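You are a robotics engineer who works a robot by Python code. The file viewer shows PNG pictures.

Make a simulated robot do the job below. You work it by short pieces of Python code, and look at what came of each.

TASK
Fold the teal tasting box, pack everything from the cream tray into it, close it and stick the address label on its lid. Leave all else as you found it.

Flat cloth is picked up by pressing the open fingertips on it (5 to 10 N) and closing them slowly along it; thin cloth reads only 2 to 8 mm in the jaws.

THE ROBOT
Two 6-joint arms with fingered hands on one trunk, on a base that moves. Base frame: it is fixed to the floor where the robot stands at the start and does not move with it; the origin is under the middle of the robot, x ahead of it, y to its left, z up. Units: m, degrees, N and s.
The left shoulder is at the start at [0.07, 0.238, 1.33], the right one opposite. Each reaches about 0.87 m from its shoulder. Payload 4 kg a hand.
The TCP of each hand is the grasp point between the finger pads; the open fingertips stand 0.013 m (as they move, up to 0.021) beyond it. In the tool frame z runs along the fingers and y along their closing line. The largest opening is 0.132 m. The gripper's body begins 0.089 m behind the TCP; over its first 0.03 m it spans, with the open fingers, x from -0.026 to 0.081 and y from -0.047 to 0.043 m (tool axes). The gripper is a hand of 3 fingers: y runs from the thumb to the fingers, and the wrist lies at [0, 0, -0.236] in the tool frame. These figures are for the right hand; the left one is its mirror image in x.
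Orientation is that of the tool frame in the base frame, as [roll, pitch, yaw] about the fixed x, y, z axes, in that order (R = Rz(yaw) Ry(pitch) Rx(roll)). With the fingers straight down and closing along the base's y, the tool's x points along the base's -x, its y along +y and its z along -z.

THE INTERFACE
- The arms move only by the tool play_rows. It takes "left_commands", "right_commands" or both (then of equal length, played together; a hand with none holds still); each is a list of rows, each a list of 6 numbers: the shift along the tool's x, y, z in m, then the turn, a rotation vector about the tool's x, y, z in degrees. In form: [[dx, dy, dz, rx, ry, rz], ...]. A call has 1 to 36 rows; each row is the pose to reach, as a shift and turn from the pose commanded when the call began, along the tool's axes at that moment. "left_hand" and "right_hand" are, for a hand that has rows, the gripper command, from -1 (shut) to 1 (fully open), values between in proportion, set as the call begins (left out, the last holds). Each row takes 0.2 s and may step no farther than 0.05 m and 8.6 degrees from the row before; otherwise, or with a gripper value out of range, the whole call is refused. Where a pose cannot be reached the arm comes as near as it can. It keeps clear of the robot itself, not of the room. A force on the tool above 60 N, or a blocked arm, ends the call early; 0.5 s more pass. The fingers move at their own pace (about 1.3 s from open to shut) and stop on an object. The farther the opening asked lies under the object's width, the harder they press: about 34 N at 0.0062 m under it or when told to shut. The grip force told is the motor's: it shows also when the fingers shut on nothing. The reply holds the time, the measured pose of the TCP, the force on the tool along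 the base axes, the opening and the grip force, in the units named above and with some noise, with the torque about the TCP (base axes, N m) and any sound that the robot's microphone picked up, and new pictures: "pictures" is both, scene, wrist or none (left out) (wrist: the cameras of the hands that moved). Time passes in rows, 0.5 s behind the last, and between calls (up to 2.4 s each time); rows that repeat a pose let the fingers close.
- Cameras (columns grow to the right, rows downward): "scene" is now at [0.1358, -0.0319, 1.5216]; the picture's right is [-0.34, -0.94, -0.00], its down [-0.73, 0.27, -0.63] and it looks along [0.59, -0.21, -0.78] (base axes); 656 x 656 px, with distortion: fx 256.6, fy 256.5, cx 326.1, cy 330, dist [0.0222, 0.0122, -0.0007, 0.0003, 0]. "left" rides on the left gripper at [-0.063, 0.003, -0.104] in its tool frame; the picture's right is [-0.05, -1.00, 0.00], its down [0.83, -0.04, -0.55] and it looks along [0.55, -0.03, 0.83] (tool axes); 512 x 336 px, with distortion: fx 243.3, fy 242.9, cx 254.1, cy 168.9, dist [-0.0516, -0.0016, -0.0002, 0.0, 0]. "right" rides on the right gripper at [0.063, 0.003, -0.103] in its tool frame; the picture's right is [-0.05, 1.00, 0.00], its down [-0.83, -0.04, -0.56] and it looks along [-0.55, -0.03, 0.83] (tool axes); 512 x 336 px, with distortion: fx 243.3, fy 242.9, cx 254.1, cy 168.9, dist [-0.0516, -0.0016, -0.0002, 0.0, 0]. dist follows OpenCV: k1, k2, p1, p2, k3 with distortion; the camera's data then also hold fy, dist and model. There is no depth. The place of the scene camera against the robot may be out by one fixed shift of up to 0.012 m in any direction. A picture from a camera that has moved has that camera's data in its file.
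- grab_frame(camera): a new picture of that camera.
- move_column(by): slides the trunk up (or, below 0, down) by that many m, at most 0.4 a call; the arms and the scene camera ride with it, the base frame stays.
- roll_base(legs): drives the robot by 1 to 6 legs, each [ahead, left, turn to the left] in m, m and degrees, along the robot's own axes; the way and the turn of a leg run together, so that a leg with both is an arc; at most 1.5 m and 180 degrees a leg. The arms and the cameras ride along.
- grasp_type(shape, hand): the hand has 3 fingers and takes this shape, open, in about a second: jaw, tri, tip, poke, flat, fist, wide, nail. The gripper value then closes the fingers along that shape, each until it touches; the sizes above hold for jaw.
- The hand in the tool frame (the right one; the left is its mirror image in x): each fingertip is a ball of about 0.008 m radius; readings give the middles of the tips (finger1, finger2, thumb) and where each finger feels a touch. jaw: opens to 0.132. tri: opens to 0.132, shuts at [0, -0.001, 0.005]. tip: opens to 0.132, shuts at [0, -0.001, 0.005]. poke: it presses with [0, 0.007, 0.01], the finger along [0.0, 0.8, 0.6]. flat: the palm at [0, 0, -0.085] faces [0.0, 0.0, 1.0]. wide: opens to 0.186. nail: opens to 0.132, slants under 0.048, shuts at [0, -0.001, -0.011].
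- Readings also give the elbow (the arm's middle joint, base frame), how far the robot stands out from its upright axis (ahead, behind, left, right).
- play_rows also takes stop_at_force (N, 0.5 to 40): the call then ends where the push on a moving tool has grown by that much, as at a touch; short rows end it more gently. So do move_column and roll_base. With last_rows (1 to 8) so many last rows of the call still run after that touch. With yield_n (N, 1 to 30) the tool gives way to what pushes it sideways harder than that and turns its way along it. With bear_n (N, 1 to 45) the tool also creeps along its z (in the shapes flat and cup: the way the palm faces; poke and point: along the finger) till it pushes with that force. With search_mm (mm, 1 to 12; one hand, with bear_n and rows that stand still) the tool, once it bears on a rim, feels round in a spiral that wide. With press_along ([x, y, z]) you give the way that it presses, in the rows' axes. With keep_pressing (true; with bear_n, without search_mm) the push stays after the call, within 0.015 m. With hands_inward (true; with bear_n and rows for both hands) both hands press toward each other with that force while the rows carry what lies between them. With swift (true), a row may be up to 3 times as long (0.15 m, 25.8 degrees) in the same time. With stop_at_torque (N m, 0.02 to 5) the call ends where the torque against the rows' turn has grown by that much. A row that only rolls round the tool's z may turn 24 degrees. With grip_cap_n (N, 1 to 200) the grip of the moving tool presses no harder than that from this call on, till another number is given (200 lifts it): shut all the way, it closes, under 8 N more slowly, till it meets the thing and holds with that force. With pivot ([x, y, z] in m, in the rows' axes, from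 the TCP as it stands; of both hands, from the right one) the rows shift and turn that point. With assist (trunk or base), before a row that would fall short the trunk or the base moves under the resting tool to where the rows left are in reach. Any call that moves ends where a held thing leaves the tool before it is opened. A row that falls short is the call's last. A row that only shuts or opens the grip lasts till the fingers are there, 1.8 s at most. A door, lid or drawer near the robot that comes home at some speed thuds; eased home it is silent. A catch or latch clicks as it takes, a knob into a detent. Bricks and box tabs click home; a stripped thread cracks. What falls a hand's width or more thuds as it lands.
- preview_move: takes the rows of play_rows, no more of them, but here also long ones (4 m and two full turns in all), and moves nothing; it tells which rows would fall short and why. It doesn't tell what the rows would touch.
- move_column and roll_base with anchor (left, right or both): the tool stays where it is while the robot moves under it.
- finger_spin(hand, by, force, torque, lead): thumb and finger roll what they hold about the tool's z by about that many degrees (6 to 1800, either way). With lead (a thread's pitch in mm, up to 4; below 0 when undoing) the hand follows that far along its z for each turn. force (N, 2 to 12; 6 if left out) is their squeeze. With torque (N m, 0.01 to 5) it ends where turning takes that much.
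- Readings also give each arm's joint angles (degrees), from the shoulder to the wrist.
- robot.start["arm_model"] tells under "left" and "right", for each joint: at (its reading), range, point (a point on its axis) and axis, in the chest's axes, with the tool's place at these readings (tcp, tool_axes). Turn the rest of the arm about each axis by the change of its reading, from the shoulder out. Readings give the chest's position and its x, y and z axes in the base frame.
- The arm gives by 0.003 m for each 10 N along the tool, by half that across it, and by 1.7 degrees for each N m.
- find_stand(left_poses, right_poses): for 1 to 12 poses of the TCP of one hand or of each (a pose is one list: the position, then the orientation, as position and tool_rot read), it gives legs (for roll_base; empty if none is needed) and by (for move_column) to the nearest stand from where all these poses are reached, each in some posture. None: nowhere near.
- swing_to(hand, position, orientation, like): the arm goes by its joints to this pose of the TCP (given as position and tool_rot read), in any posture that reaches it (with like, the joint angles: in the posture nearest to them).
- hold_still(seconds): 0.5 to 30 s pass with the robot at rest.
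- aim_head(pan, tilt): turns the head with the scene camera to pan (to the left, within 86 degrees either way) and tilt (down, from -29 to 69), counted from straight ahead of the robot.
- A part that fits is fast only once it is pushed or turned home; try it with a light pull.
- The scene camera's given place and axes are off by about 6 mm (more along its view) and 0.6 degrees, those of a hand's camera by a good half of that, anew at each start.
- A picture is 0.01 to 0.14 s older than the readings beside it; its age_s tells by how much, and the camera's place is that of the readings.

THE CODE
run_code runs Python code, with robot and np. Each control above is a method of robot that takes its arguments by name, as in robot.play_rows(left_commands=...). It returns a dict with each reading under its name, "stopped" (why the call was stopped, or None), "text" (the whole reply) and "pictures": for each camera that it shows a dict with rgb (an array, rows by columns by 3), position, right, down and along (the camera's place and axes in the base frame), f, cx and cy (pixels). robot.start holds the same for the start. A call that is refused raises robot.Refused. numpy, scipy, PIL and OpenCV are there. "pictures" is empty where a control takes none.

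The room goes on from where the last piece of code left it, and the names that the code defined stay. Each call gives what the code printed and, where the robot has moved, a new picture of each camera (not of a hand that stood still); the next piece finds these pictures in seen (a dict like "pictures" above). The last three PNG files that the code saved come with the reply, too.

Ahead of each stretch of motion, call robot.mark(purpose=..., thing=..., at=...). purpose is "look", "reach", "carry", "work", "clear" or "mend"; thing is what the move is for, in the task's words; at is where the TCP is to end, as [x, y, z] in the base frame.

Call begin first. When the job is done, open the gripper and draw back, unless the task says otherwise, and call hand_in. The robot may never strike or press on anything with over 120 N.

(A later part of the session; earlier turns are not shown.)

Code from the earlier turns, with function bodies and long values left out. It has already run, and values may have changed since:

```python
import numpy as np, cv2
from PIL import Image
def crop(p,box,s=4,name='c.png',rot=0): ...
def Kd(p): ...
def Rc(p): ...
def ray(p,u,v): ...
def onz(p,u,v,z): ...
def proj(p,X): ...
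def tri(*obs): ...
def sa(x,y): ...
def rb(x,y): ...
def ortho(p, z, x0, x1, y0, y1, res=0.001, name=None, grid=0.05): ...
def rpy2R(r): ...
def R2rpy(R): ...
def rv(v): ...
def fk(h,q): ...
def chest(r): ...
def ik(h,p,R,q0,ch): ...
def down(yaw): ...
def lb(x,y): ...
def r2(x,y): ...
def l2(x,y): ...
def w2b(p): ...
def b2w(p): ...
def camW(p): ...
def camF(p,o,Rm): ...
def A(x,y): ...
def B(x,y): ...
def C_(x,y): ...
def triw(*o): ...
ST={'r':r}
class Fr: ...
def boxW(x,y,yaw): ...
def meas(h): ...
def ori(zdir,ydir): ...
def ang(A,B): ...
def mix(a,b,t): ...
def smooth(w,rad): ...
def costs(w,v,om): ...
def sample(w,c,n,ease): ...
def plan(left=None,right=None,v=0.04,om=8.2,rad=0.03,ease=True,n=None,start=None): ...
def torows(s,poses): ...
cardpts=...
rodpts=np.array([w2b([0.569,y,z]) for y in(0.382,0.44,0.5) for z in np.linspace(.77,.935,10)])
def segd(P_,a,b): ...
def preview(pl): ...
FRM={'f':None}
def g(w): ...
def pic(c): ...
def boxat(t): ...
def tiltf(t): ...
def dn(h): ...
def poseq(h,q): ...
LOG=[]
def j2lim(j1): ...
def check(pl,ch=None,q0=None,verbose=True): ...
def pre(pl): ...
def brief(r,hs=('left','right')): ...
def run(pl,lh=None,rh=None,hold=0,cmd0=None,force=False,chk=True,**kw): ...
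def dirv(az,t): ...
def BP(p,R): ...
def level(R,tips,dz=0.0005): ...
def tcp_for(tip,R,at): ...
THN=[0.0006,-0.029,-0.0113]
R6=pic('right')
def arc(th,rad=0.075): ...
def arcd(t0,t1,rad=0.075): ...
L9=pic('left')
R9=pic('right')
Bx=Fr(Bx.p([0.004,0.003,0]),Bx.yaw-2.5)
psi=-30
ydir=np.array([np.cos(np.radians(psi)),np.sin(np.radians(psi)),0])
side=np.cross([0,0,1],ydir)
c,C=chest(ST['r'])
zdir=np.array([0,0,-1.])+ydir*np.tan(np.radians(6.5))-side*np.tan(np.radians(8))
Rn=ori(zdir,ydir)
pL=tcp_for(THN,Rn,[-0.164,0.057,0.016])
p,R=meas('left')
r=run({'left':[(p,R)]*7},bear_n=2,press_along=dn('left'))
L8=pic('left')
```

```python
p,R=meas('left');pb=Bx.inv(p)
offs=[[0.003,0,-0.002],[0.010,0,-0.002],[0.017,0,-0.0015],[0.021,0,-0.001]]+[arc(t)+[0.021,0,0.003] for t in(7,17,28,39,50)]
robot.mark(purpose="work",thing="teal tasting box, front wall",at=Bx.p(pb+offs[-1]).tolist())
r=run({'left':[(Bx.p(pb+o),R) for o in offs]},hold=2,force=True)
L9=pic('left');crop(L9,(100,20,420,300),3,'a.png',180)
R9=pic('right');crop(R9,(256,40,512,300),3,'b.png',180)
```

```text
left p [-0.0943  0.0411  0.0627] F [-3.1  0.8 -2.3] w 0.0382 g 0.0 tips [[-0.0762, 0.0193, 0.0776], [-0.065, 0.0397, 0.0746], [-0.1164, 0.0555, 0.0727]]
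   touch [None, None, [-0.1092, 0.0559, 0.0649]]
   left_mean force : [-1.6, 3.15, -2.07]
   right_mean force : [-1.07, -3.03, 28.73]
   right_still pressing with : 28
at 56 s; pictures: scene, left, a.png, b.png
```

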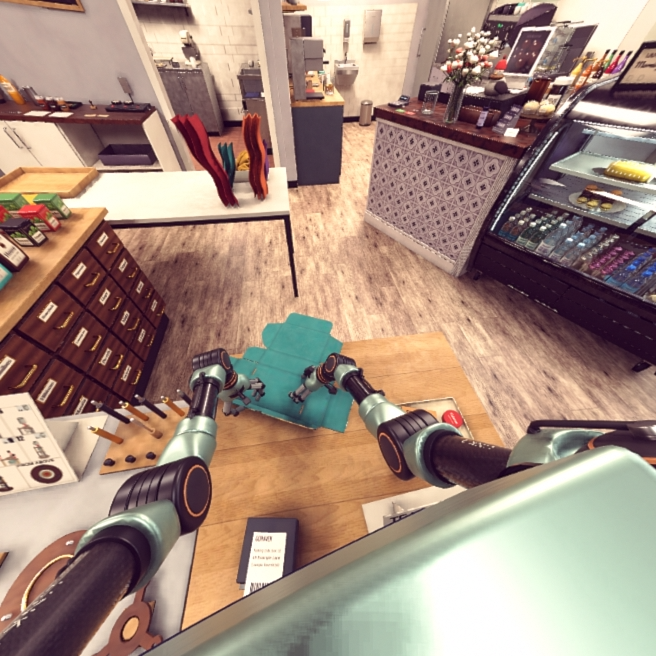

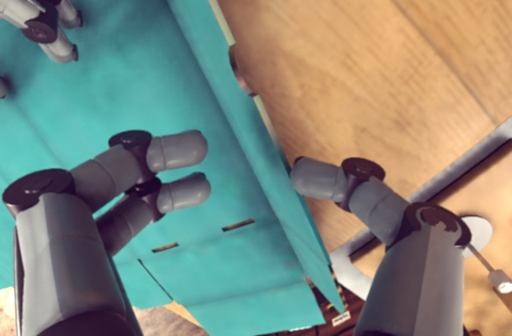

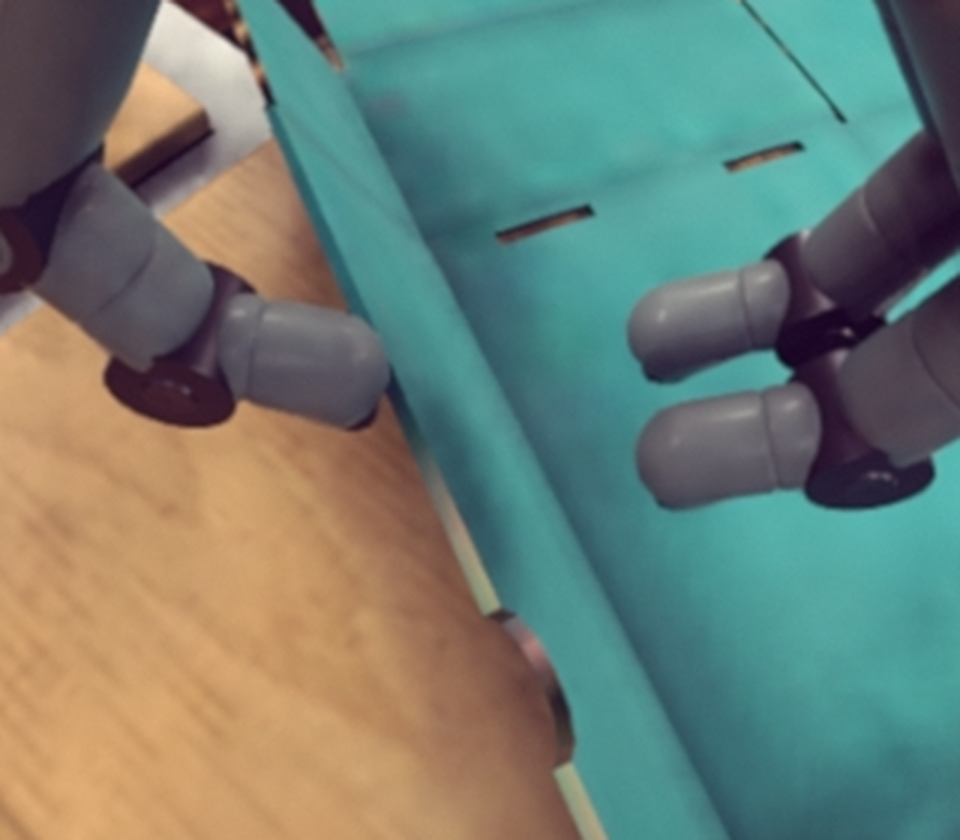

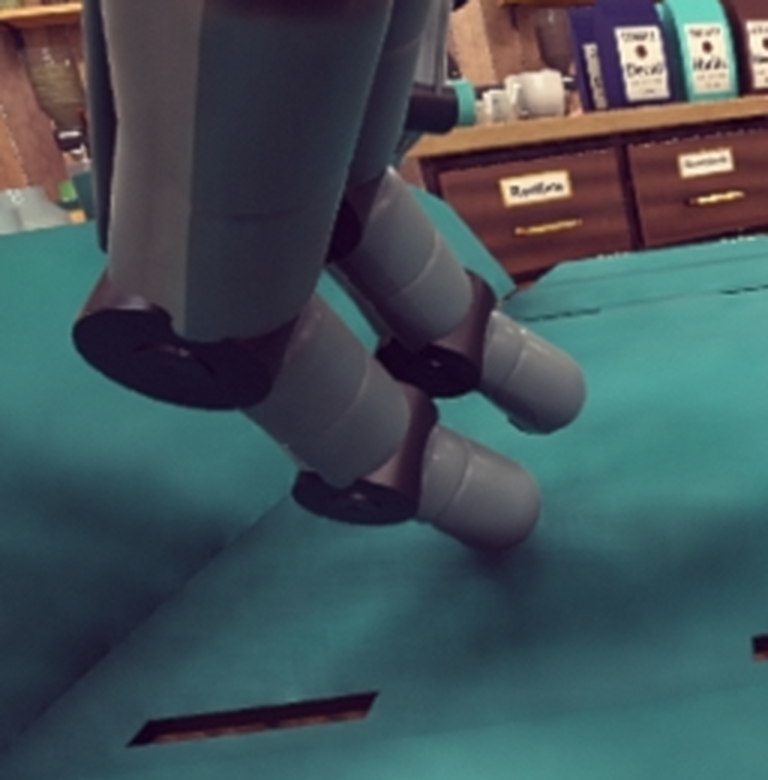

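```python
p,R=meas('left');Rb=Bx.R.T@R;TH=np.array(ST['r']['left_fingertips'][2])
def fw(th,rho,y,off=0.010):
    t=np.radians(th);return np.array([-0.076-rho*np.cos(t)-off*np.sin(t),y,0.003+rho*np.sin(t)-off*np.cos(t)])
w=[BP(tcp_for(TH,Rb,fw(th,rho,y)),Rb) for th,rho,y in((66,.072,.06),(75,.064,.068),(90,.062,.078),(103,.062,.085),(113,.062,.09))]
pl=plan(left=w,v=0.012,rad=0);check(pl)
robot.mark(purpose="work",thing="teal tasting box, front wall",at=w[-1][0].tolist())
r=run(pl,hold=3)
La=pic('left');crop(La,(0,0,512,336),2,'a.png',180)
r=run(plan(left=[BP(tcp_for(TH,Rb,fw(95,.062,.09)),Rb)],v=0.008),hold=3)
Lb=pic('left');crop(Lb,(0,0,512,336),2,'b.png',180)
```

```text
left 7 rows ikerr 0.026 card 0.331 rods 0.096 q [ 50. -10.   0.  11.   3. -60. -60.] j2margin 3 j4min 11 |j6| 60-76 |j7|max 60
Traceback (most recent call last):
  File "code35", line 8, in <module>
    r=run(pl,hold=3)
  File "code19", line 37, in run
    if bad and not force: raise RuntimeError(str(bad))
                          ^^^^^^^^^^^^^^^^^^^^^^^^^^^^
RuntimeError: ['left hand would fall short: row 4, 5, 6, 7 (row 4: the arm is stretched; short by 0.012 m and 0.0 degrees; the last pose is in reach with the trunk moved by -0.2 m; with assist the robot looks for a place from which the rows are in reach)']
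at 56 s; pictures: scene
```

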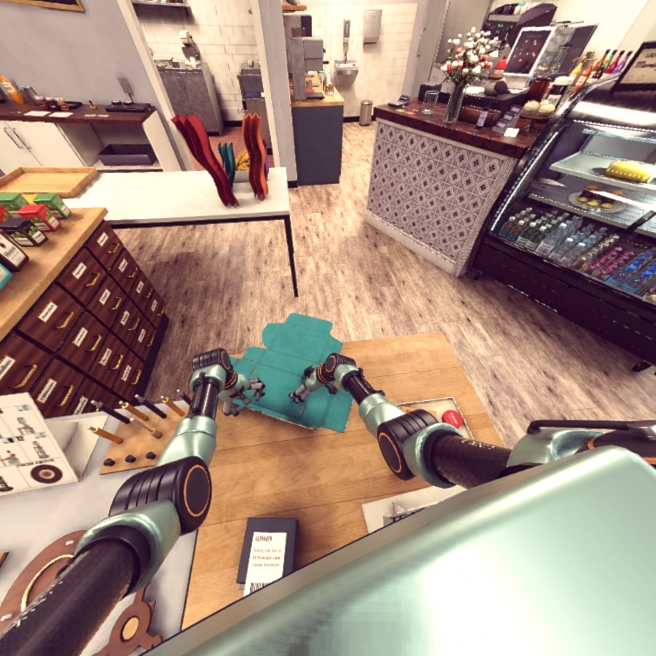

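```python
Re=ori(dirv(-12,22),[1,0,0])
w=[]
for t,(th,rho,y) in zip((.2,.45,.7,.9,1),((66,.072,.058),(75,.064,.061),(90,.062,.065),(103,.062,.068),(113,.062,.07))):
    Rk=mix((pb,Rb),(pb,Re),t)[1];w.append(BP(tcp_for(TH,Rk,fw(th,rho,y)),Rk))
pl=plan(left=w,v=0.012,om=6,rad=0);check(pl)
robot.mark(purpose="work",thing="teal tasting box, front wall",at=w[-1][0].tolist())
r=run(pl,hold=3)
La=pic('left');crop(La,(0,0,512,336),2,'a.png',180)
r=run(plan(left=[BP(tcp_for(TH,Re,fw(95,.062,.07)),Re)],v=0.008),hold=3)
Lb=pic('left');crop(Lb,(0,0,512,336),2,'b.png',180)
```

```text
left 8 rows ikerr 0.000 card 0.322 rods 0.093 q [ 30.  -9.   0.  43.   9. -58. -36.] j2margin 2 j4min 42 |j6| 58-77 |j7|max 58
left p [-0.0316  0.0688  0.0622] F [-3.4  0.5  0.8] w 0.0399 g 0.1 tips [[-0.0096, 0.0586, 0.083], [-0.01, 0.082, 0.0811], [-0.0623, 0.0692, 0.0615]]
   touch [None, None, [-0.0542, 0.073, 0.0556]]
   left_mean force : [-3.46, 2.24, -0.15]
   right_mean force : [-0.61, -2.57, 28.37]
   right_still pressing with : 28
left p [-0.0518  0.0698  0.061 ] F [-2.2  0.3  1.2] w 0.0398 g 0.0 tips [[-0.0299, 0.0596, 0.082], [-0.0304, 0.083, 0.0802], [-0.0831, 0.0691, 0.0606]]
   touch [None, None, [-0.0735, 0.0639, 0.0558]]
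   left_mean force : [-1.62, 0.85, 1.52]
   right_mean force : [-0.77, -2.56, 27.66]
   right_still pressing with : 28
at 60 s; pictures: scene, left, a.png, b.png
```

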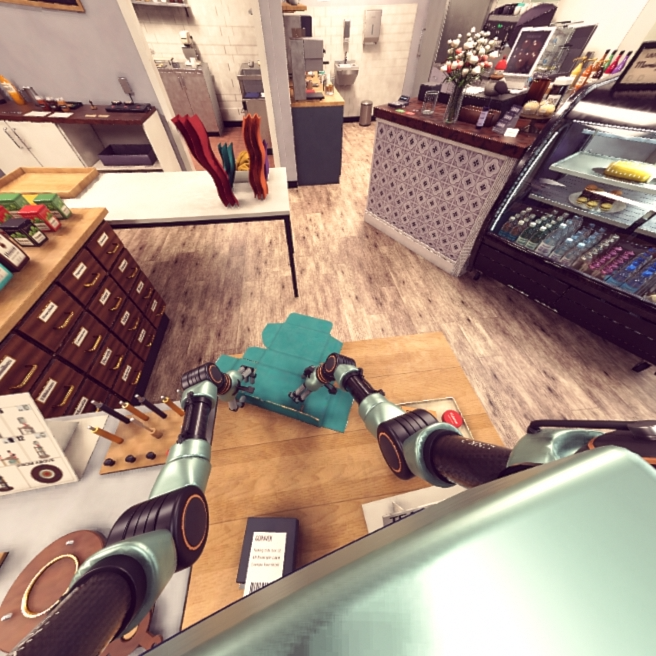

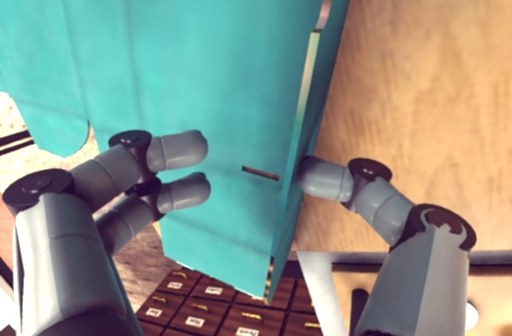

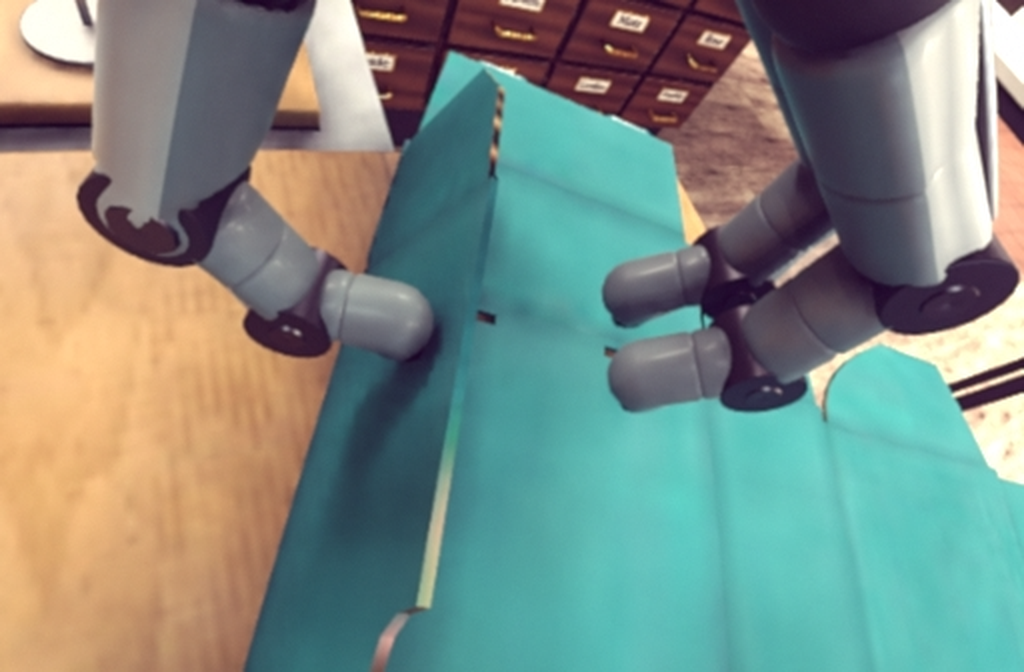

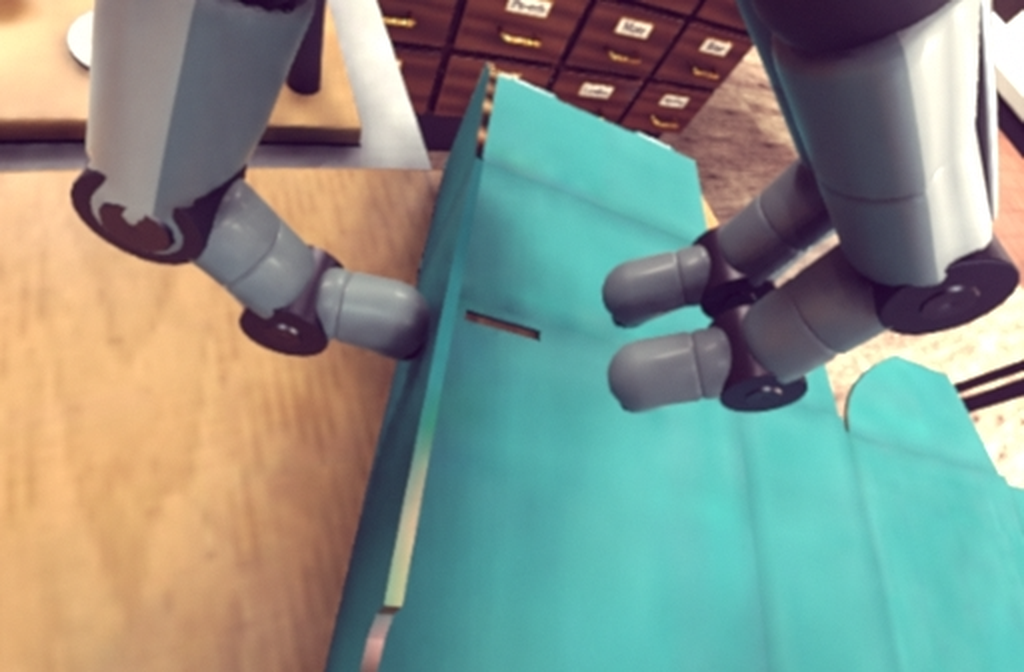

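```python
def armq(h,p,R,q0,ch):
    q,e,pts=ik(h,p,R,q0,ch)
    cam=p+R@np.array([.068 if h=='right' else -.068,0,-.11])
    segs=[(pts[1],pts[3],.055),(pts[3],pts[5],.055),(pts[5],p-R[:,2]*.11,.055),(p-R[:,2]*.11,p,.04),(cam,cam+[0,0,1e-3],.028)]
    return q,e,min(segd(cardpts,a,b)-rr for a,b,rr in segs),min(segd(rodpts,a,b)-rr for a,b,rr in segs),q[1]-j2lim(q[0])
def lidpose(thp,rho,y,inp,outp):
    # thp: polar angle about the back crease; inp: wrist towards lid tip (+), outp: wrist to the inner side (+)
    t=np.radians(thp);u=np.array([np.cos(t),0,np.sin(t)]);ni=np.array([-np.sin(t),0,np.cos(t)])
    a,b=np.radians(inp),np.radians(outp)
    wd=np.cos(b)*(np.cos(a)*np.array([0,-1.,0])+np.sin(a)*u)+np.sin(b)*ni
    return np.array([0.076,y,0.003])+rho*u,ori(-wd,-ni)
print('W now',b2w(Bx.o),Bx.yaw+9)
c,C=chest(ST['r']);print(c)
for (xc,yc,yw) in((0.52,0.085,-30),(0.545,0.085,-30),(0.52,0.08,-20)):
  F=boxW(xc,yc,yw)
  for dz in(0,0.03):
    print('box',xc,yc,yw,'dz',dz);q=[20,0,0,50,30,-40,-70]
    for thp,inp,outp in((15,-20,28),(35,-10,25),(60,15,10),(90,35,-5),(110,40,-18),(128,40,-28)):
        p,R=lidpose(thp,.122,-.125,inp,outp)
        q,e,cd,rd,jm=armq('right',F.p(p),F.R@R,q,(c+[0,0,dz],C));print('  ',thp,q.round(0),'e %.3f card %.3f j2m %.0f'%(e,cd,jm))
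```

```text
W now [0.6084 0.1281 0.779 ] -24.9
[ 0.505  -0.3355  1.4334]
box 0.52 0.085 -30 dz 0
   15 [   5.    9.    0.   46.  -54.   30. -145.] e 0.000 card 0.008 j2m 18
   35 [  -0.   10.    0.   54.  -51.   36. -167.] e 0.000 card -0.008 j2m 19
   60 [  -2.   16.    0.   64.  -75.   51. -171.] e 0.000 card 0.006 j2m 25
   90 [  -9.   14.    0.   89. -112.   55. -164.] e 0.000 card 0.006 j2m 23
   110 [ -14.    7.    0.   98. -130.   60. -169.] e 0.000 card 0.002 j2m 17
   128 [ -17.   -2.    0.  103. -148.   62. -172.] e 0.021 card 0.002 j2m 8
box 0.52 0.085 -30 dz 0.03
   15 [  15.    8.    0.   23.  -42.   39. -162.] e 0.000 card 0.065 j2m 17
   35 [   4.    9.    0.   43.  -48.   39. -172.] e 0.006 card 0.025 j2m 19
   60 [   1.   14.    0.   59.  -77.   51. -172.] e 0.011 card 0.033 j2m 24
   90 [  -8.   12.    0.   82. -110.   54. -170.] e 0.000 card 0.026 j2m 22
   110 [ -12.    6.    0.   92. -129.   57. -172.] e 0.003 card 0.022 j2m 16
   128 [ -16.   -3.    0.   98. -150.   59. -172.] e 0.029 card 0.021 j2m 7
box 0.545 0.085 -30 dz 0
   15 [  11.    9.    0.   38.  -53.   32. -148.] e 0.000 card 0.036 j2m 18
   35 [   5.   10.    0.   48.  -51.   37. -168.] e 0.000 card 0.012 j2m 19
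   60 [   4.   15.    0.   58.  -75.   52. -172.] e 0.000 card 0.022 j2m 25
   90 [  -5.   13.    0.   85. -112.   56. -164.] e 0.000 card 0.011 j2m 23
   110 [  -9.    8.    0.   94. -129.   61. -169.] e 0.000 card 0.005 j2m 17
   128 [ -13.   -1.    0.  100. -148.   62. -172.] e 0.019 card 0.002 j2m 9
box 0.545 0.085 -30 dz 0.03
   15 [  23.    8.    0.   11.  -40.   41. -165.] e 0.006 card 0.106 j2m 18
   35 [  10.    9.    0.   37.  -49.   40. -172.] e 0.009 card 0.050 j2m 19
   60 [   6.   14.    0.   53.  -78.   51. -172.] e 0.013 card 0.050 j2m 24
   90 [  -3.   12.    0.   77. -110.   54. -171.] e 0.000 card 0.035 j2m 22
   110 [  -8.    7.    0.   88. -129.   58. -172.] e 0.004 card 0.028 j2m 16
   128 [ -12.   -2.    0.   94. -149.   59. -172.] e 0.027 card 0.024 j2m 8
box 0.52 0.08 -20 dz 0
   15 [  27.   10.    0.   11.  -55.   47. -156.] e 0.000 card 0.114 j2m 21
   35 [  14.   11.    0.   35.  -58.   49. -166.] e 0.000 card 0.054 j2m 21
   60 [  11.   16.    0.   50.  -81.   62. -172.] e 0.007 card 0.052 j2m 25
   90 [   1.   15.    0.   78. -109.   65. -172.] e 0.001 card 0.023 j2m 24
   110 [  -6.   10.    0.   92. -127.   69. -172.] e 0.013 card 0.013 j2m 20
   128 [ -11.    3.    0.  100. -144.   70. -172.] e 0.042 card 0.009 j2m 13
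box 0.52 0.08 -20 dz 0.03
   15 [  26.    9.    0.   11.  -55.   43. -157.] e 0.019 card 0.124 j2m 20
   35 [  19.   11.    0.   23.  -57.   50. -172.] e 0.011 card 0.094 j2m 20
   60 [  12.   15.    0.   46.  -83.   60. -172.] e 0.021 card 0.079 j2m 24
   90 [   1.   13.    0.   75. -112.   64. -172.] e 0.013 card 0.049 j2m 23
   110 [  -5.    8.    0.   88. -130.   67. -172.] e 0.024 card 0.037 j2m 18
   128 [ -11.    2.    0.   95. -147.   67. -172.] e 0.051 card 0.031 j2m 11
at 60 s; pictures: none, as the robot has not moved
```

```python
Re2=ori(np.array([0.36,-0.2,-1]),[1,0,0])
TN0=np.array([0,-0.001,-0.011])
w=[BP(tcp_for(TH,Re,fw(th,.062,.07)),Re) for th in(105,115,123)]
pl=plan(left=w,v=0.012,om=6,rad=0);check(pl)
robot.mark(purpose="work",thing="teal tasting box, front wall",at=w[-1][0].tolist())
r=run(pl,hold=2)
w=[BP(tcp_for(TH,Re,fw(100,.062,.07)),Re),BP(tcp_for(TN0,Re2,fw(85,.058,.07,0)),Re2)]
pl=plan(left=w,v=0.012,om=6,rad=0.01);check(pl)
r=run(pl,hold=1)
Lb=pic('left');crop(Lb,(0,0,512,336),2,'b.png',180)
def draw(p,lines,name,s=2,rot=0,F=None,col=(255,255,0)):
    F=F or FRM['f'];im=cv2.resize(p['rgb'],None,fx=s,fy=s,interpolation=cv2.INTER_CUBIC)
    for ln in lines:
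        ln=np.array(ln,float);pts=np.vstack([np.linspace(a,b,10) for a,b in zip(ln,ln[1:])]);X=np.array([F.p(v) for v in pts])
        d=X-p['position'];ok=(d@p['along'])/np.linalg.norm(d,axis=1)>0.5
        uv=(proj(p,X)+.5)*s-.5
        for i in range(len(uv)-1):
            if ok[i] and ok[i+1]: cv2.line(im,tuple(np.round(uv[i]*16).astype(int).tolist()),tuple(np.round(uv[i+1]*16).astype(int).tolist()),col,1,cv2.LINE_AA,4)
    im=Image.fromarray(im)
    if rot: im=im.rotate(rot,expand=True)
    im.save(name)
slots=[[[a*.025,b*.112,.004],[a*.056,b*.112,.004]] for a in(1,-1) for b in(1,-1)]
draw(Lb,slots+[[fw(t,.074,-.115,0),fw(t,.074,.115,0)] for t in(70,80,90)]+[[[-.077,-.115,.003],[-.077,.115,.003]]],'a.png',3,180)
```

```text
left 4 rows ikerr 0.000 card 0.318 rods 0.090 q [ 34.  -9.   0.  36.   9. -55. -36.] j2margin 3 j4min 36 |j6| 55-61 |j7|max 36
left p [-0.0239  0.0707  0.0582] F [-4.5  0.   1.4] w 0.0399 g 0.1 tips [[-0.0017, 0.0607, 0.079], [-0.0023, 0.0841, 0.0772], [-0.0551, 0.0699, 0.0581]]
   touch [None, None, [-0.0475, 0.075, 0.0525]]
   left_mean force : [-3.5, 1.89, 0.06]
   right_mean force : [-0.17, -2.39, 28.04]
   right_still pressing with : 28
left 6 rows ikerr 0.000 card 0.321 rods 0.069 q [ 26.  -5.   0.  49.  17. -65. -39.] j2margin 3 j4min 41 |j6| 57-65 |j7|max 39
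left p [-0.0753  0.067   0.0504] F [-1.2 -0.1  0.6] w 0.0395 g 0.1 tips [[-0.0526, 0.0591, 0.0715], [-0.053, 0.0822, 0.0671], [-0.1065, 0.0666, 0.0513]]
   touch [None, None, [-0.0988, 0.0671, 0.0543]]
   right_still pressing with : 28
at 64 s; pictures: scene, left, b.png, a.png
```

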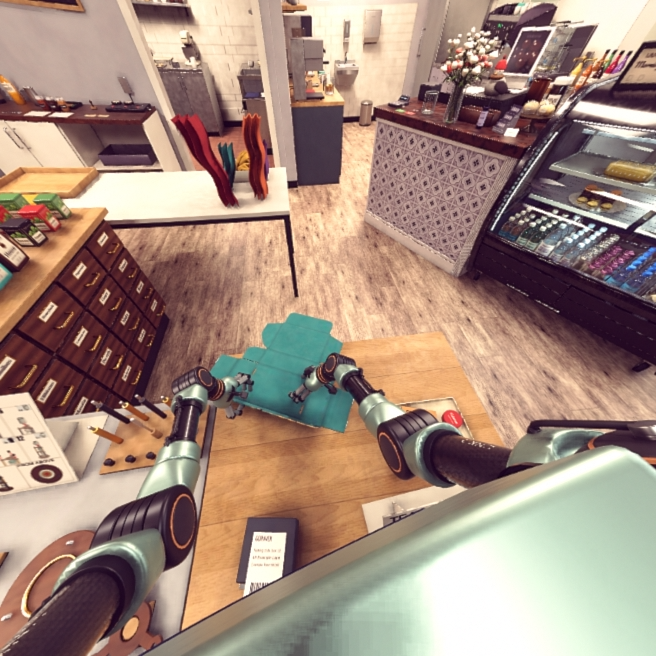

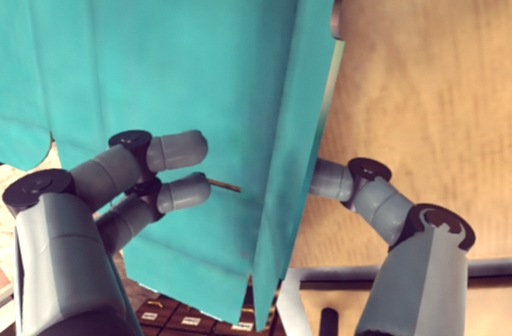

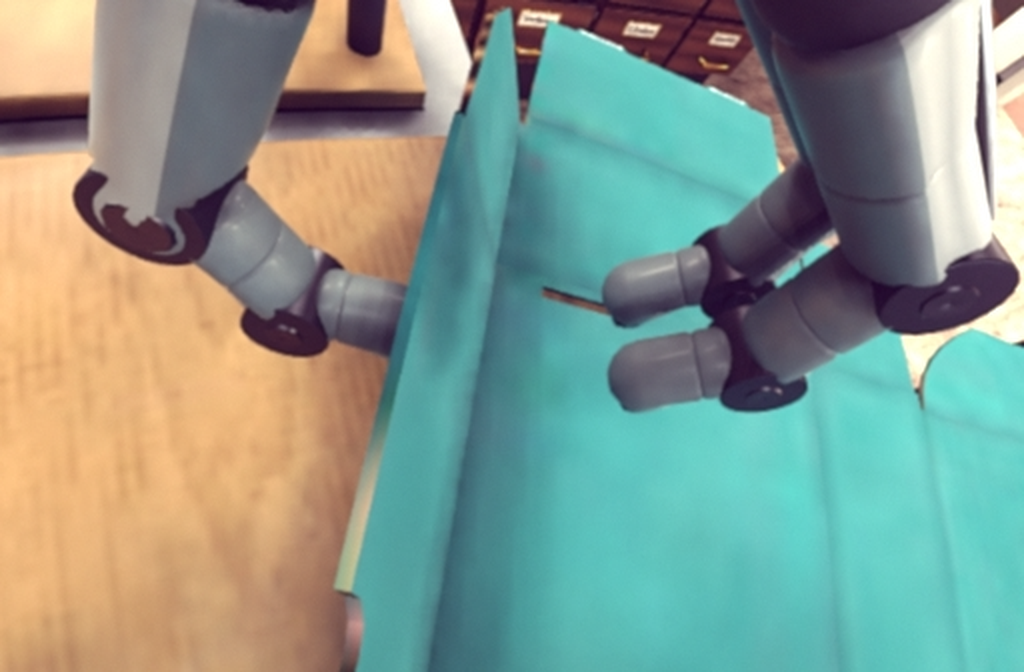

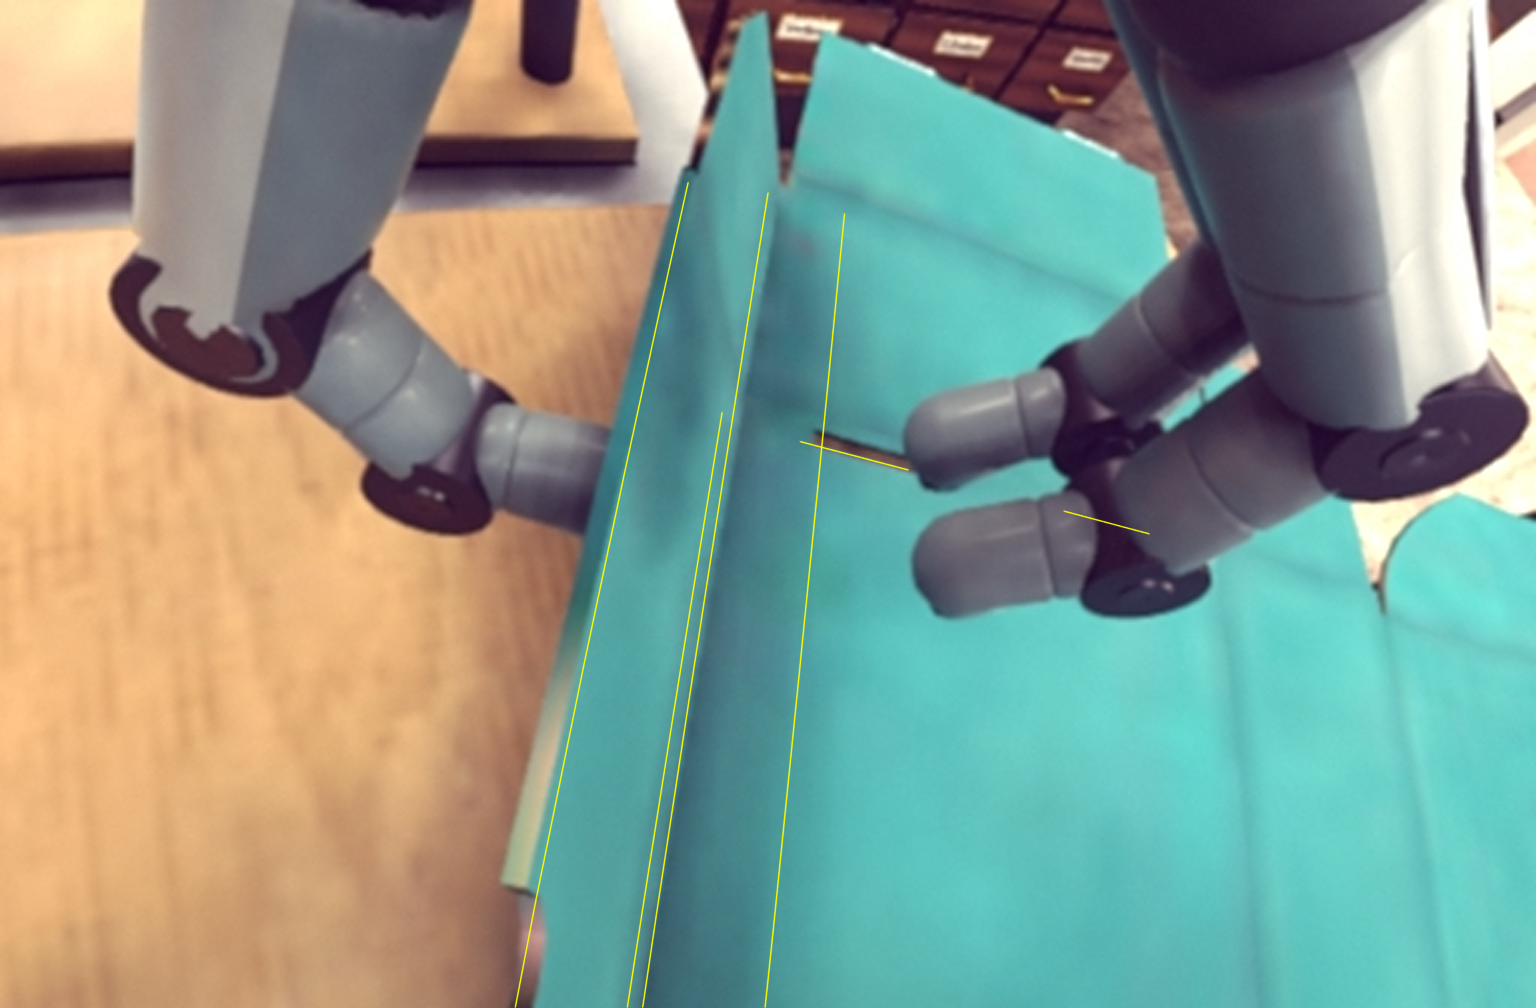

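```python
r=robot.hold_still(seconds=1.0);ST['r']=r;brief(r)
print(np.array(r['left_mean force'])@Bx.R if 'left_mean force' in r else '')
```

```text
left p [-0.0752  0.0667  0.0504] F [-1.   0.6 -0.2] w 0.0398 g 0.0 tips [[-0.0525, 0.0588, 0.0716], [-0.053, 0.0818, 0.0671], [-0.1064, 0.0663, 0.0513]]
   touch [None, None, [-0.0992, 0.0665, 0.0548]]
right p [ 0.0286 -0.0746  0.0201] F [ 1.5 -1.9 28.8] w 0.0668 g 0.4 tips [[-0.0172, -0.0789, 0.0135], [-0.0098, -0.0601, 0.0268], [0.0706, -0.0753, 0.0144]]
   touch [[-0.0192, -0.0759, 0.0044], None, [0.0743, -0.0747, 0.0037]]
   left_mean force : [-0.54, 0.29, -0.08]
   right_mean force : [-0.66, -2.48, 28.34]
   right_still pressing with : 28
[-0.61   -0.0605 -0.08  ]
at 65 s; pictures: scene
```

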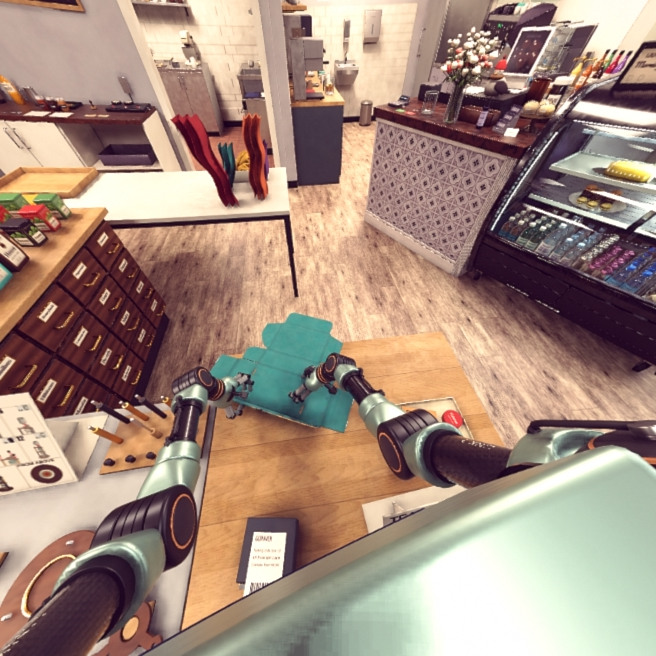

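```python
pr,Rr_=meas('right');prb=Bx.inv(pr)
T60=[[-0.0118,0.0375,0.0062],[0.0117,0.0375,0.0062],[0,-0.04,0.0045]]
Rh2=level(ori(dirv(74,37),[-1,0.15,0]),T60)
pR=tcp_for(T60[2],Rh2,[0.112,-0.082,0.016])
pl=plan(right=[BP(prb+[0.01,0,0.012],Bx.R.T@Rr_),BP(pR+[-.01,0,.008],Rh2),BP(pR,Rh2)],left=[BP(tcp_for(TH,Re2,fw(52,.062,.07)),Re2)],v=0.018,rad=0.008)
check(pl)
robot.mark(purpose="work",thing="teal tasting box, front wall",at=Bx.p(pR).tolist())
r=run(pl,rh=g(0.06))
r=run({'right':[meas('right')]*3},bear_n=20,press_along=dn('right'),keep_pressing=True)
Lb=pic('left')
draw(Lb,slots+[[fw(t,.074,-.115,0),fw(t,.074,.115,0)] for t in(50,60,70)]+[[[-.077,-.115,.003],[-.077,.115,.003]]],'a.png',2.5,180)
Re3=ori(np.array([0.30,-0.12,-1]),[1,0,0])
w=[BP(tcp_for(TH,Re3,fw(th,.058,.07)),Re3) for th in(65,80,95,110,125,138,150)]
pl=plan(left=w,v=0.016,om=6,rad=0);check(pl);print(pre(pl))
```

```text
left 4 rows ikerr 0.000 card 0.333 rods 0.064 q [ 23.  -4.   0.  52.  18. -66. -40.] j2margin 6 j4min 49 |j6| 65-66 |j7|max 40
right 4 rows ikerr 0.000 card 0.084 rods 0.298 q [  28.   -3.    0.   34.   38.  -43. -154.] j2margin 6 j4min 34 |j6| 43-49 |j7|max 156
STOPPED: stopped in row 4 (right hand): the held thing left the tool; the commanded pose is now the measured one
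left p [-0.0837  0.0709  0.0466] F [-0.5  0.5 -0.3] w 0.0398 g 0.1 tips [[-0.061, 0.0628, 0.0677], [-0.0615, 0.0859, 0.0633], [-0.115, 0.0704, 0.0475]]
right p [ 0.0478 -0.0777  0.0209] F [-1.8 -1.4  5.6] w 0.0628 g 0.0 tips [[0.0009, -0.0771, 0.0129], [0.0133, -0.0608, 0.0272], [0.083, -0.0806, 0.0155]]
   touch [None, None, [0.0853, -0.079, 0.0037]]
Traceback (most recent call last):
  File "code40", line 9, in <module>
    r=run(pl,rh=g(0.06))
  File "code19", line 46, in run
    if not force: raise RuntimeError('unexpected stop / short')
                  ^^^^^^^^^^^^^^^^^^^^^^^^^^^^^^^^^^^^^^^^^^^^^
RuntimeError: unexpected stop / short
at 66 s; pictures: scene, right, left
```

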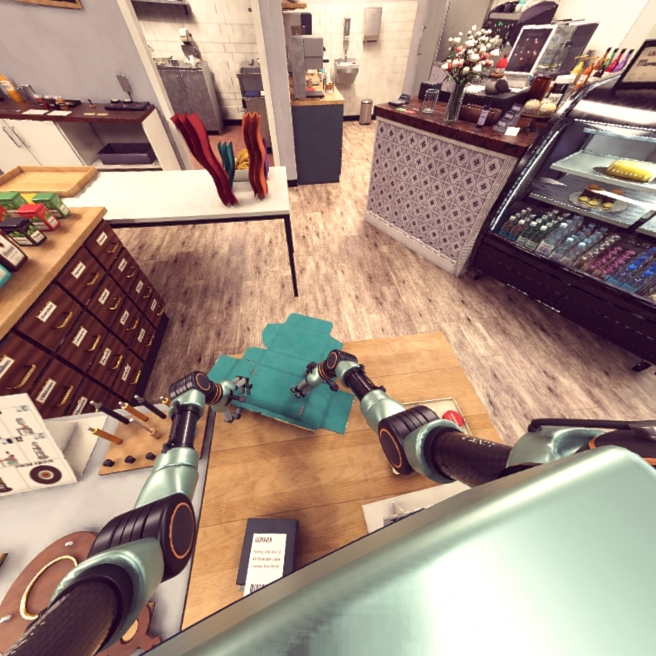

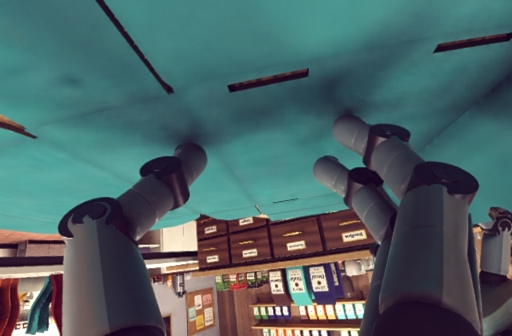

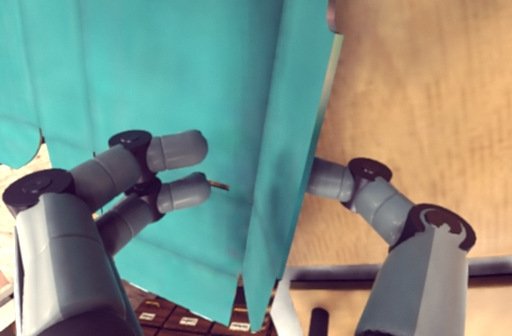

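```python
CC={}
def cmd(h):
    key=(h,ST['r']['time'])
    if key in CC: return CC[key]
    def tp(row):
        t=robot.preview_move(**{h+'_commands':[row]});return np.array([v for k,v in t.items() if 'fingertips' in k][0],float).mean(0)
    a=tp([0]*6);X=tp([1.,0,0,0,0,0])-a;Z=tp([0,0,1.,0,0,0])-a
    R=ori(Z,np.cross(Z,X));p=a-R@np.array(ST['r'][h+'_fingertips']).mean(0)
    CC[key]=(p,R);return p,R
for h in('left','right'):
    a,b=cmd(h),meas(h);print(h,Bx.inv(a[0])-Bx.inv(b[0]),ang(a[1],b[1]))
```

```text
left [-0.001  -0.0009  0.0011] 0.13166622161517513
right [ 0.0003  0.0016 -0.0019] 0.3553612952857253
at 66 s; pictures: scene
```

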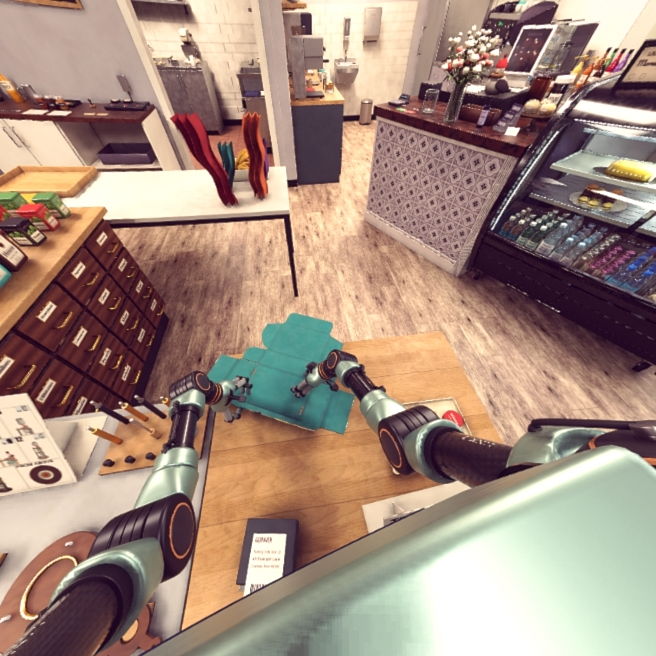

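```python
_plan=plan
def plan(left=None,right=None,start=None,**k):
    st={h:cmd(h) for h,w in(('left',left),('right',right)) if w is not None};st.update(start or {})
    return _plan(left=left,right=right,start=st,**k)
def pre(pl):
    t=robot.preview_move(**{h+'_commands':torows(cmd(h),ps[:36]) for h,ps in pl.items()})
    return [k+': '+str(t[k]) for k in t if 'short' in k]
def brief(r,hs=('left','right')):
    F=FRM['f']
    if r.get('stopped'): print('STOPPED:',r['stopped'][:110])
    for h in hs:
        p=np.array(r[h+'_position']);R=rpy2R(r[h+'_tool_rot']);mf=r.get(h+'_mean force')
        print(h,'p',F.inv(p),('Fmean %s'%(np.array(mf)@F.R).round(2)) if mf is not None else 'F %s'%(np.array(r[h+'_force'])@F.R).round(1),'w',r[h+'_width'],'g',r[h+'_finger_force'],'tips',[F.inv(p+R@np.array(t)).round(4).tolist() for t in r[h+'_fingertips']])
        if h+'_touch' in r: print('   touch',[None if t is None else F.inv(p+R@np.array(t)).round(4).tolist() for t in r[h+'_touch']])
    known=set(robot.start.keys())
    for k in r:
        if k not in known and 'joints allow' not in k and '_touch' not in k and 'mean force' not in k and not k.startswith('stopped'): print('  ',k,':',r[k])
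def run(pl,lh=None,rh=None,hold=0,force=False,chk=True,show=None,**kw):
    if chk:
        c=check(pl,verbose=False)
        for h in pl:
            if c[h+'_card']<0.012 or c[h+'_rod']<0.005: raise RuntimeError('clearance %s card %.3f rod %.3f'%(h,c[h+'_card'],c[h+'_rod']))
    bad=pre(pl)
    if bad and not force: raise RuntimeError(str(bad))
    a={h+'_commands':torows(cmd(h),ps+[ps[-1]]*hold) for h,ps in pl.items()}
    if lh is not None: a['left_hand']=lh
    if rh is not None: a['right_hand']=rh
    r=robot.play_rows(**a,**kw);ST['r']=r;LOG.append(r['text'])
    brief(r,show or tuple(pl.keys()))
    if (r.get('stopped') and 'stop_at_force' not in kw) or any('out of reach' in k for k in r):
        if not force: raise RuntimeError('unexpected stop / short')
    return r
def bear(h,n,rows=3,**kw):
    return run({h:[cmd(h)]*rows},bear_n=n,press_along=(cmd(h)[1].T@np.array([0,0,-1.])).tolist(),keep_pressing=True,**kw)
pR=tcp_for(T60[2],Rh2,[0.112,-0.082,0.017])
p0=Bx.inv(cmd('right')[0])
r=run(plan(right=[BP(p0+[0.003,0,0.012],Rh2),BP(pR+[-.005,0,.007],Rh2),BP(pR,Rh2)],v=0.015,rad=0.006))
r=bear('right',20)
Lb=pic('left')
draw(Lb,slots+[[fw(t,.074,-.115,0),fw(t,.074,.115,0)] for t in(50,60,70)]+[[[-.077,-.115,.003],[-.077,.115,.003]]],'a.png',2.5,180)
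Re3=ori(np.array([0.30,-0.12,-1]),[1,0,0])
w=[BP(tcp_for(TH,Re3,fw(th,.058,.07)),Re3) for th in(65,80,95,110,125,138,150)]
pl=plan(left=w,v=0.016,om=6,rad=0);check(pl);print(pre(pl))
```

```text
right p [ 0.0727 -0.0778  0.025 ] F [-0.   0.4 -0.7] w 0.0605 g 0.2 tips [[0.0336, -0.0764, 0.0164], [0.0386, -0.058, 0.0315], [0.1109, -0.0824, 0.0181]]
right p [ 0.0754 -0.0763  0.0214] Fmean [-1.94 -3.19 14.09] w 0.0592 g 0.1 tips [[0.0335, -0.0744, 0.0133], [0.0413, -0.0563, 0.0274], [0.1116, -0.0809, 0.0154]]
   touch [[0.0327, -0.0722, 0.0044], None, [0.1144, -0.0793, 0.0043]]
   right_still pressing with : 20
left 8 rows ikerr 0.020 card 0.324 rods 0.072 q [ 46. -10.   0.  11.   9. -43. -35.] j2margin 4 j4min 11 |j6| 43-65 |j7|max 38
['left hand would fall short: row 7, 8 (row 7: the arm is stretched; short by 0.017 m and 0.0 degrees; the last pose is in reach with the trunk moved by -0.15 m; with assist the robot looks for a place from which the rows are in reach)']
at 69 s; pictures: scene, right, a.png
```

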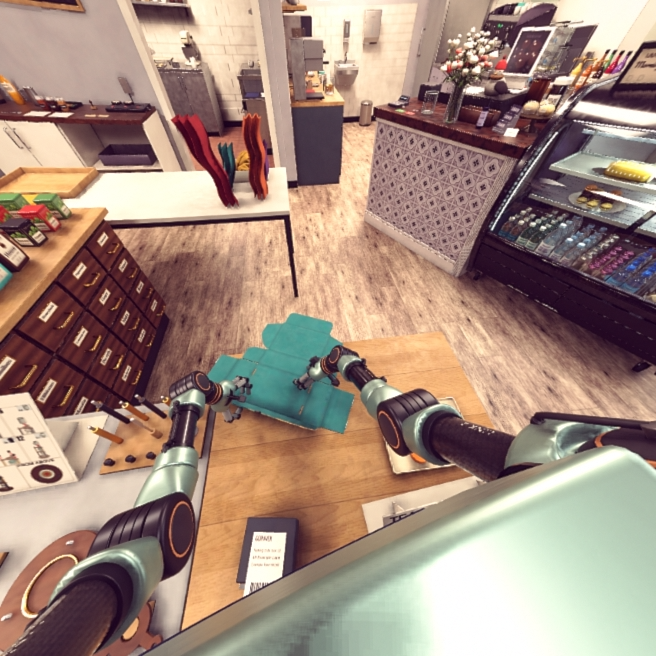

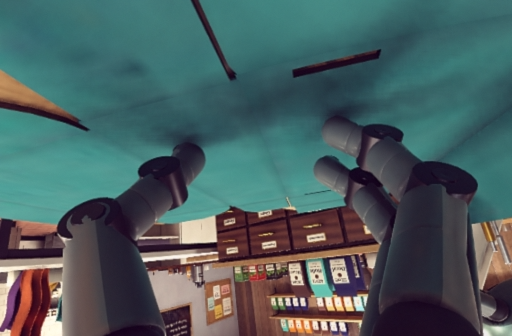

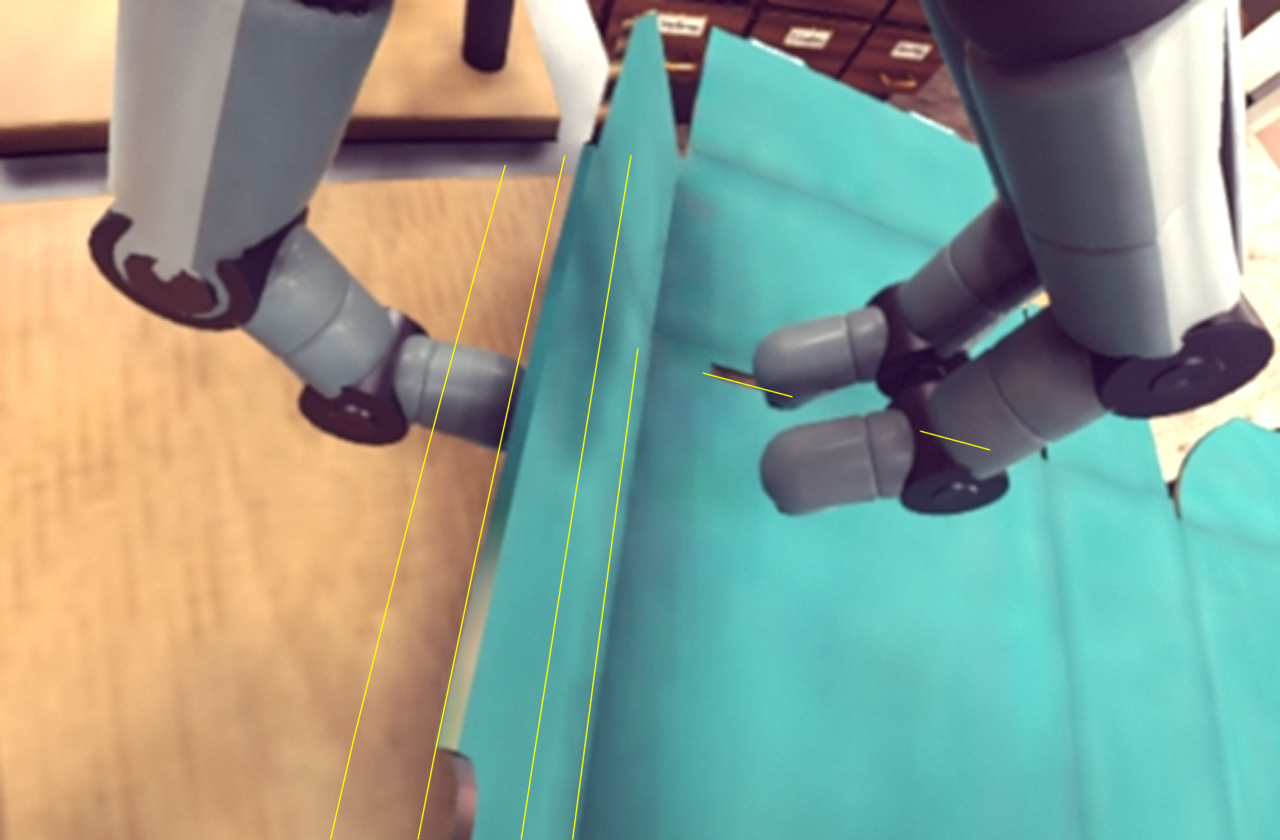

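```python
Re4=ori(np.array([0.55,-0.12,-1]),[1,0,0])
ths=(65,80,95,110,125,138,150);w=[]
for i,th in enumerate(ths):
    Rk=mix((pb,Re2),(pb,Re4),(i+1)/len(ths))[1];w.append(BP(tcp_for(TH,Rk,fw(th,.058,.066)),Rk))
pl=plan(left=w,v=0.016,om=6,rad=0);check(pl)
robot.mark(purpose="work",thing="teal tasting box, front wall",at=w[-1][0].tolist())
r=run(pl,hold=3)
La=pic('left')
draw(La,slots+[[fw(t,.074,-.115,0),fw(t,.074,.115,0)] for t in(130,140,150)]+[[[-.077,-.115,.003],[-.077,.115,.003]]],'b.png',2.5,180)
w=[]
for t,th in((.25,132),(.5,112),(.75,92)):
    Rk=mix((pb,Re4),(pb,Re2),t)[1];w.append(BP(tcp_for(TH,Rk,fw(th,.058,.068)),Rk))
w.append(BP(tcp_for(TN0,Re2,fw(85,.058,.07,0)),Re2))
r=run(plan(left=w,v=0.016,om=6,rad=0),hold=2)
Lb=pic('left')
draw(Lb,slots+[[fw(t,.074,-.115,0),fw(t,.074,.115,0)] for t in(70,80,90)]+[[[-.077,-.115,.003],[-.077,.115,.003]]],'a.png',2.5,180)
```

```text
left 7 rows ikerr 0.000 card 0.327 rods 0.072 q [ 41.  -8.   0.  16.  23. -39. -46.] j2margin 4 j4min 16 |j6| 39-64 |j7|max 46
left p [-0.003   0.0689  0.0427] Fmean [-6.5   2.37  6.94] w 0.0403 g 0.0 tips [[0.0163, 0.0596, 0.0664], [0.0158, 0.083, 0.0639], [-0.0337, 0.0686, 0.0407]]
   touch [None, None, [-0.0234, 0.0729, 0.0363]]
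   right_still pressing with : 20
left p [-0.0757  0.0693  0.0496] Fmean [-0.06  0.31 -0.1 ] w 0.0403 g 0.1 tips [[-0.0529, 0.0614, 0.0707], [-0.0535, 0.0845, 0.0663], [-0.107, 0.0694, 0.0511]]
   right_still pressing with : 20
at 74 s; pictures: scene, right, left, b.png, a.png
```

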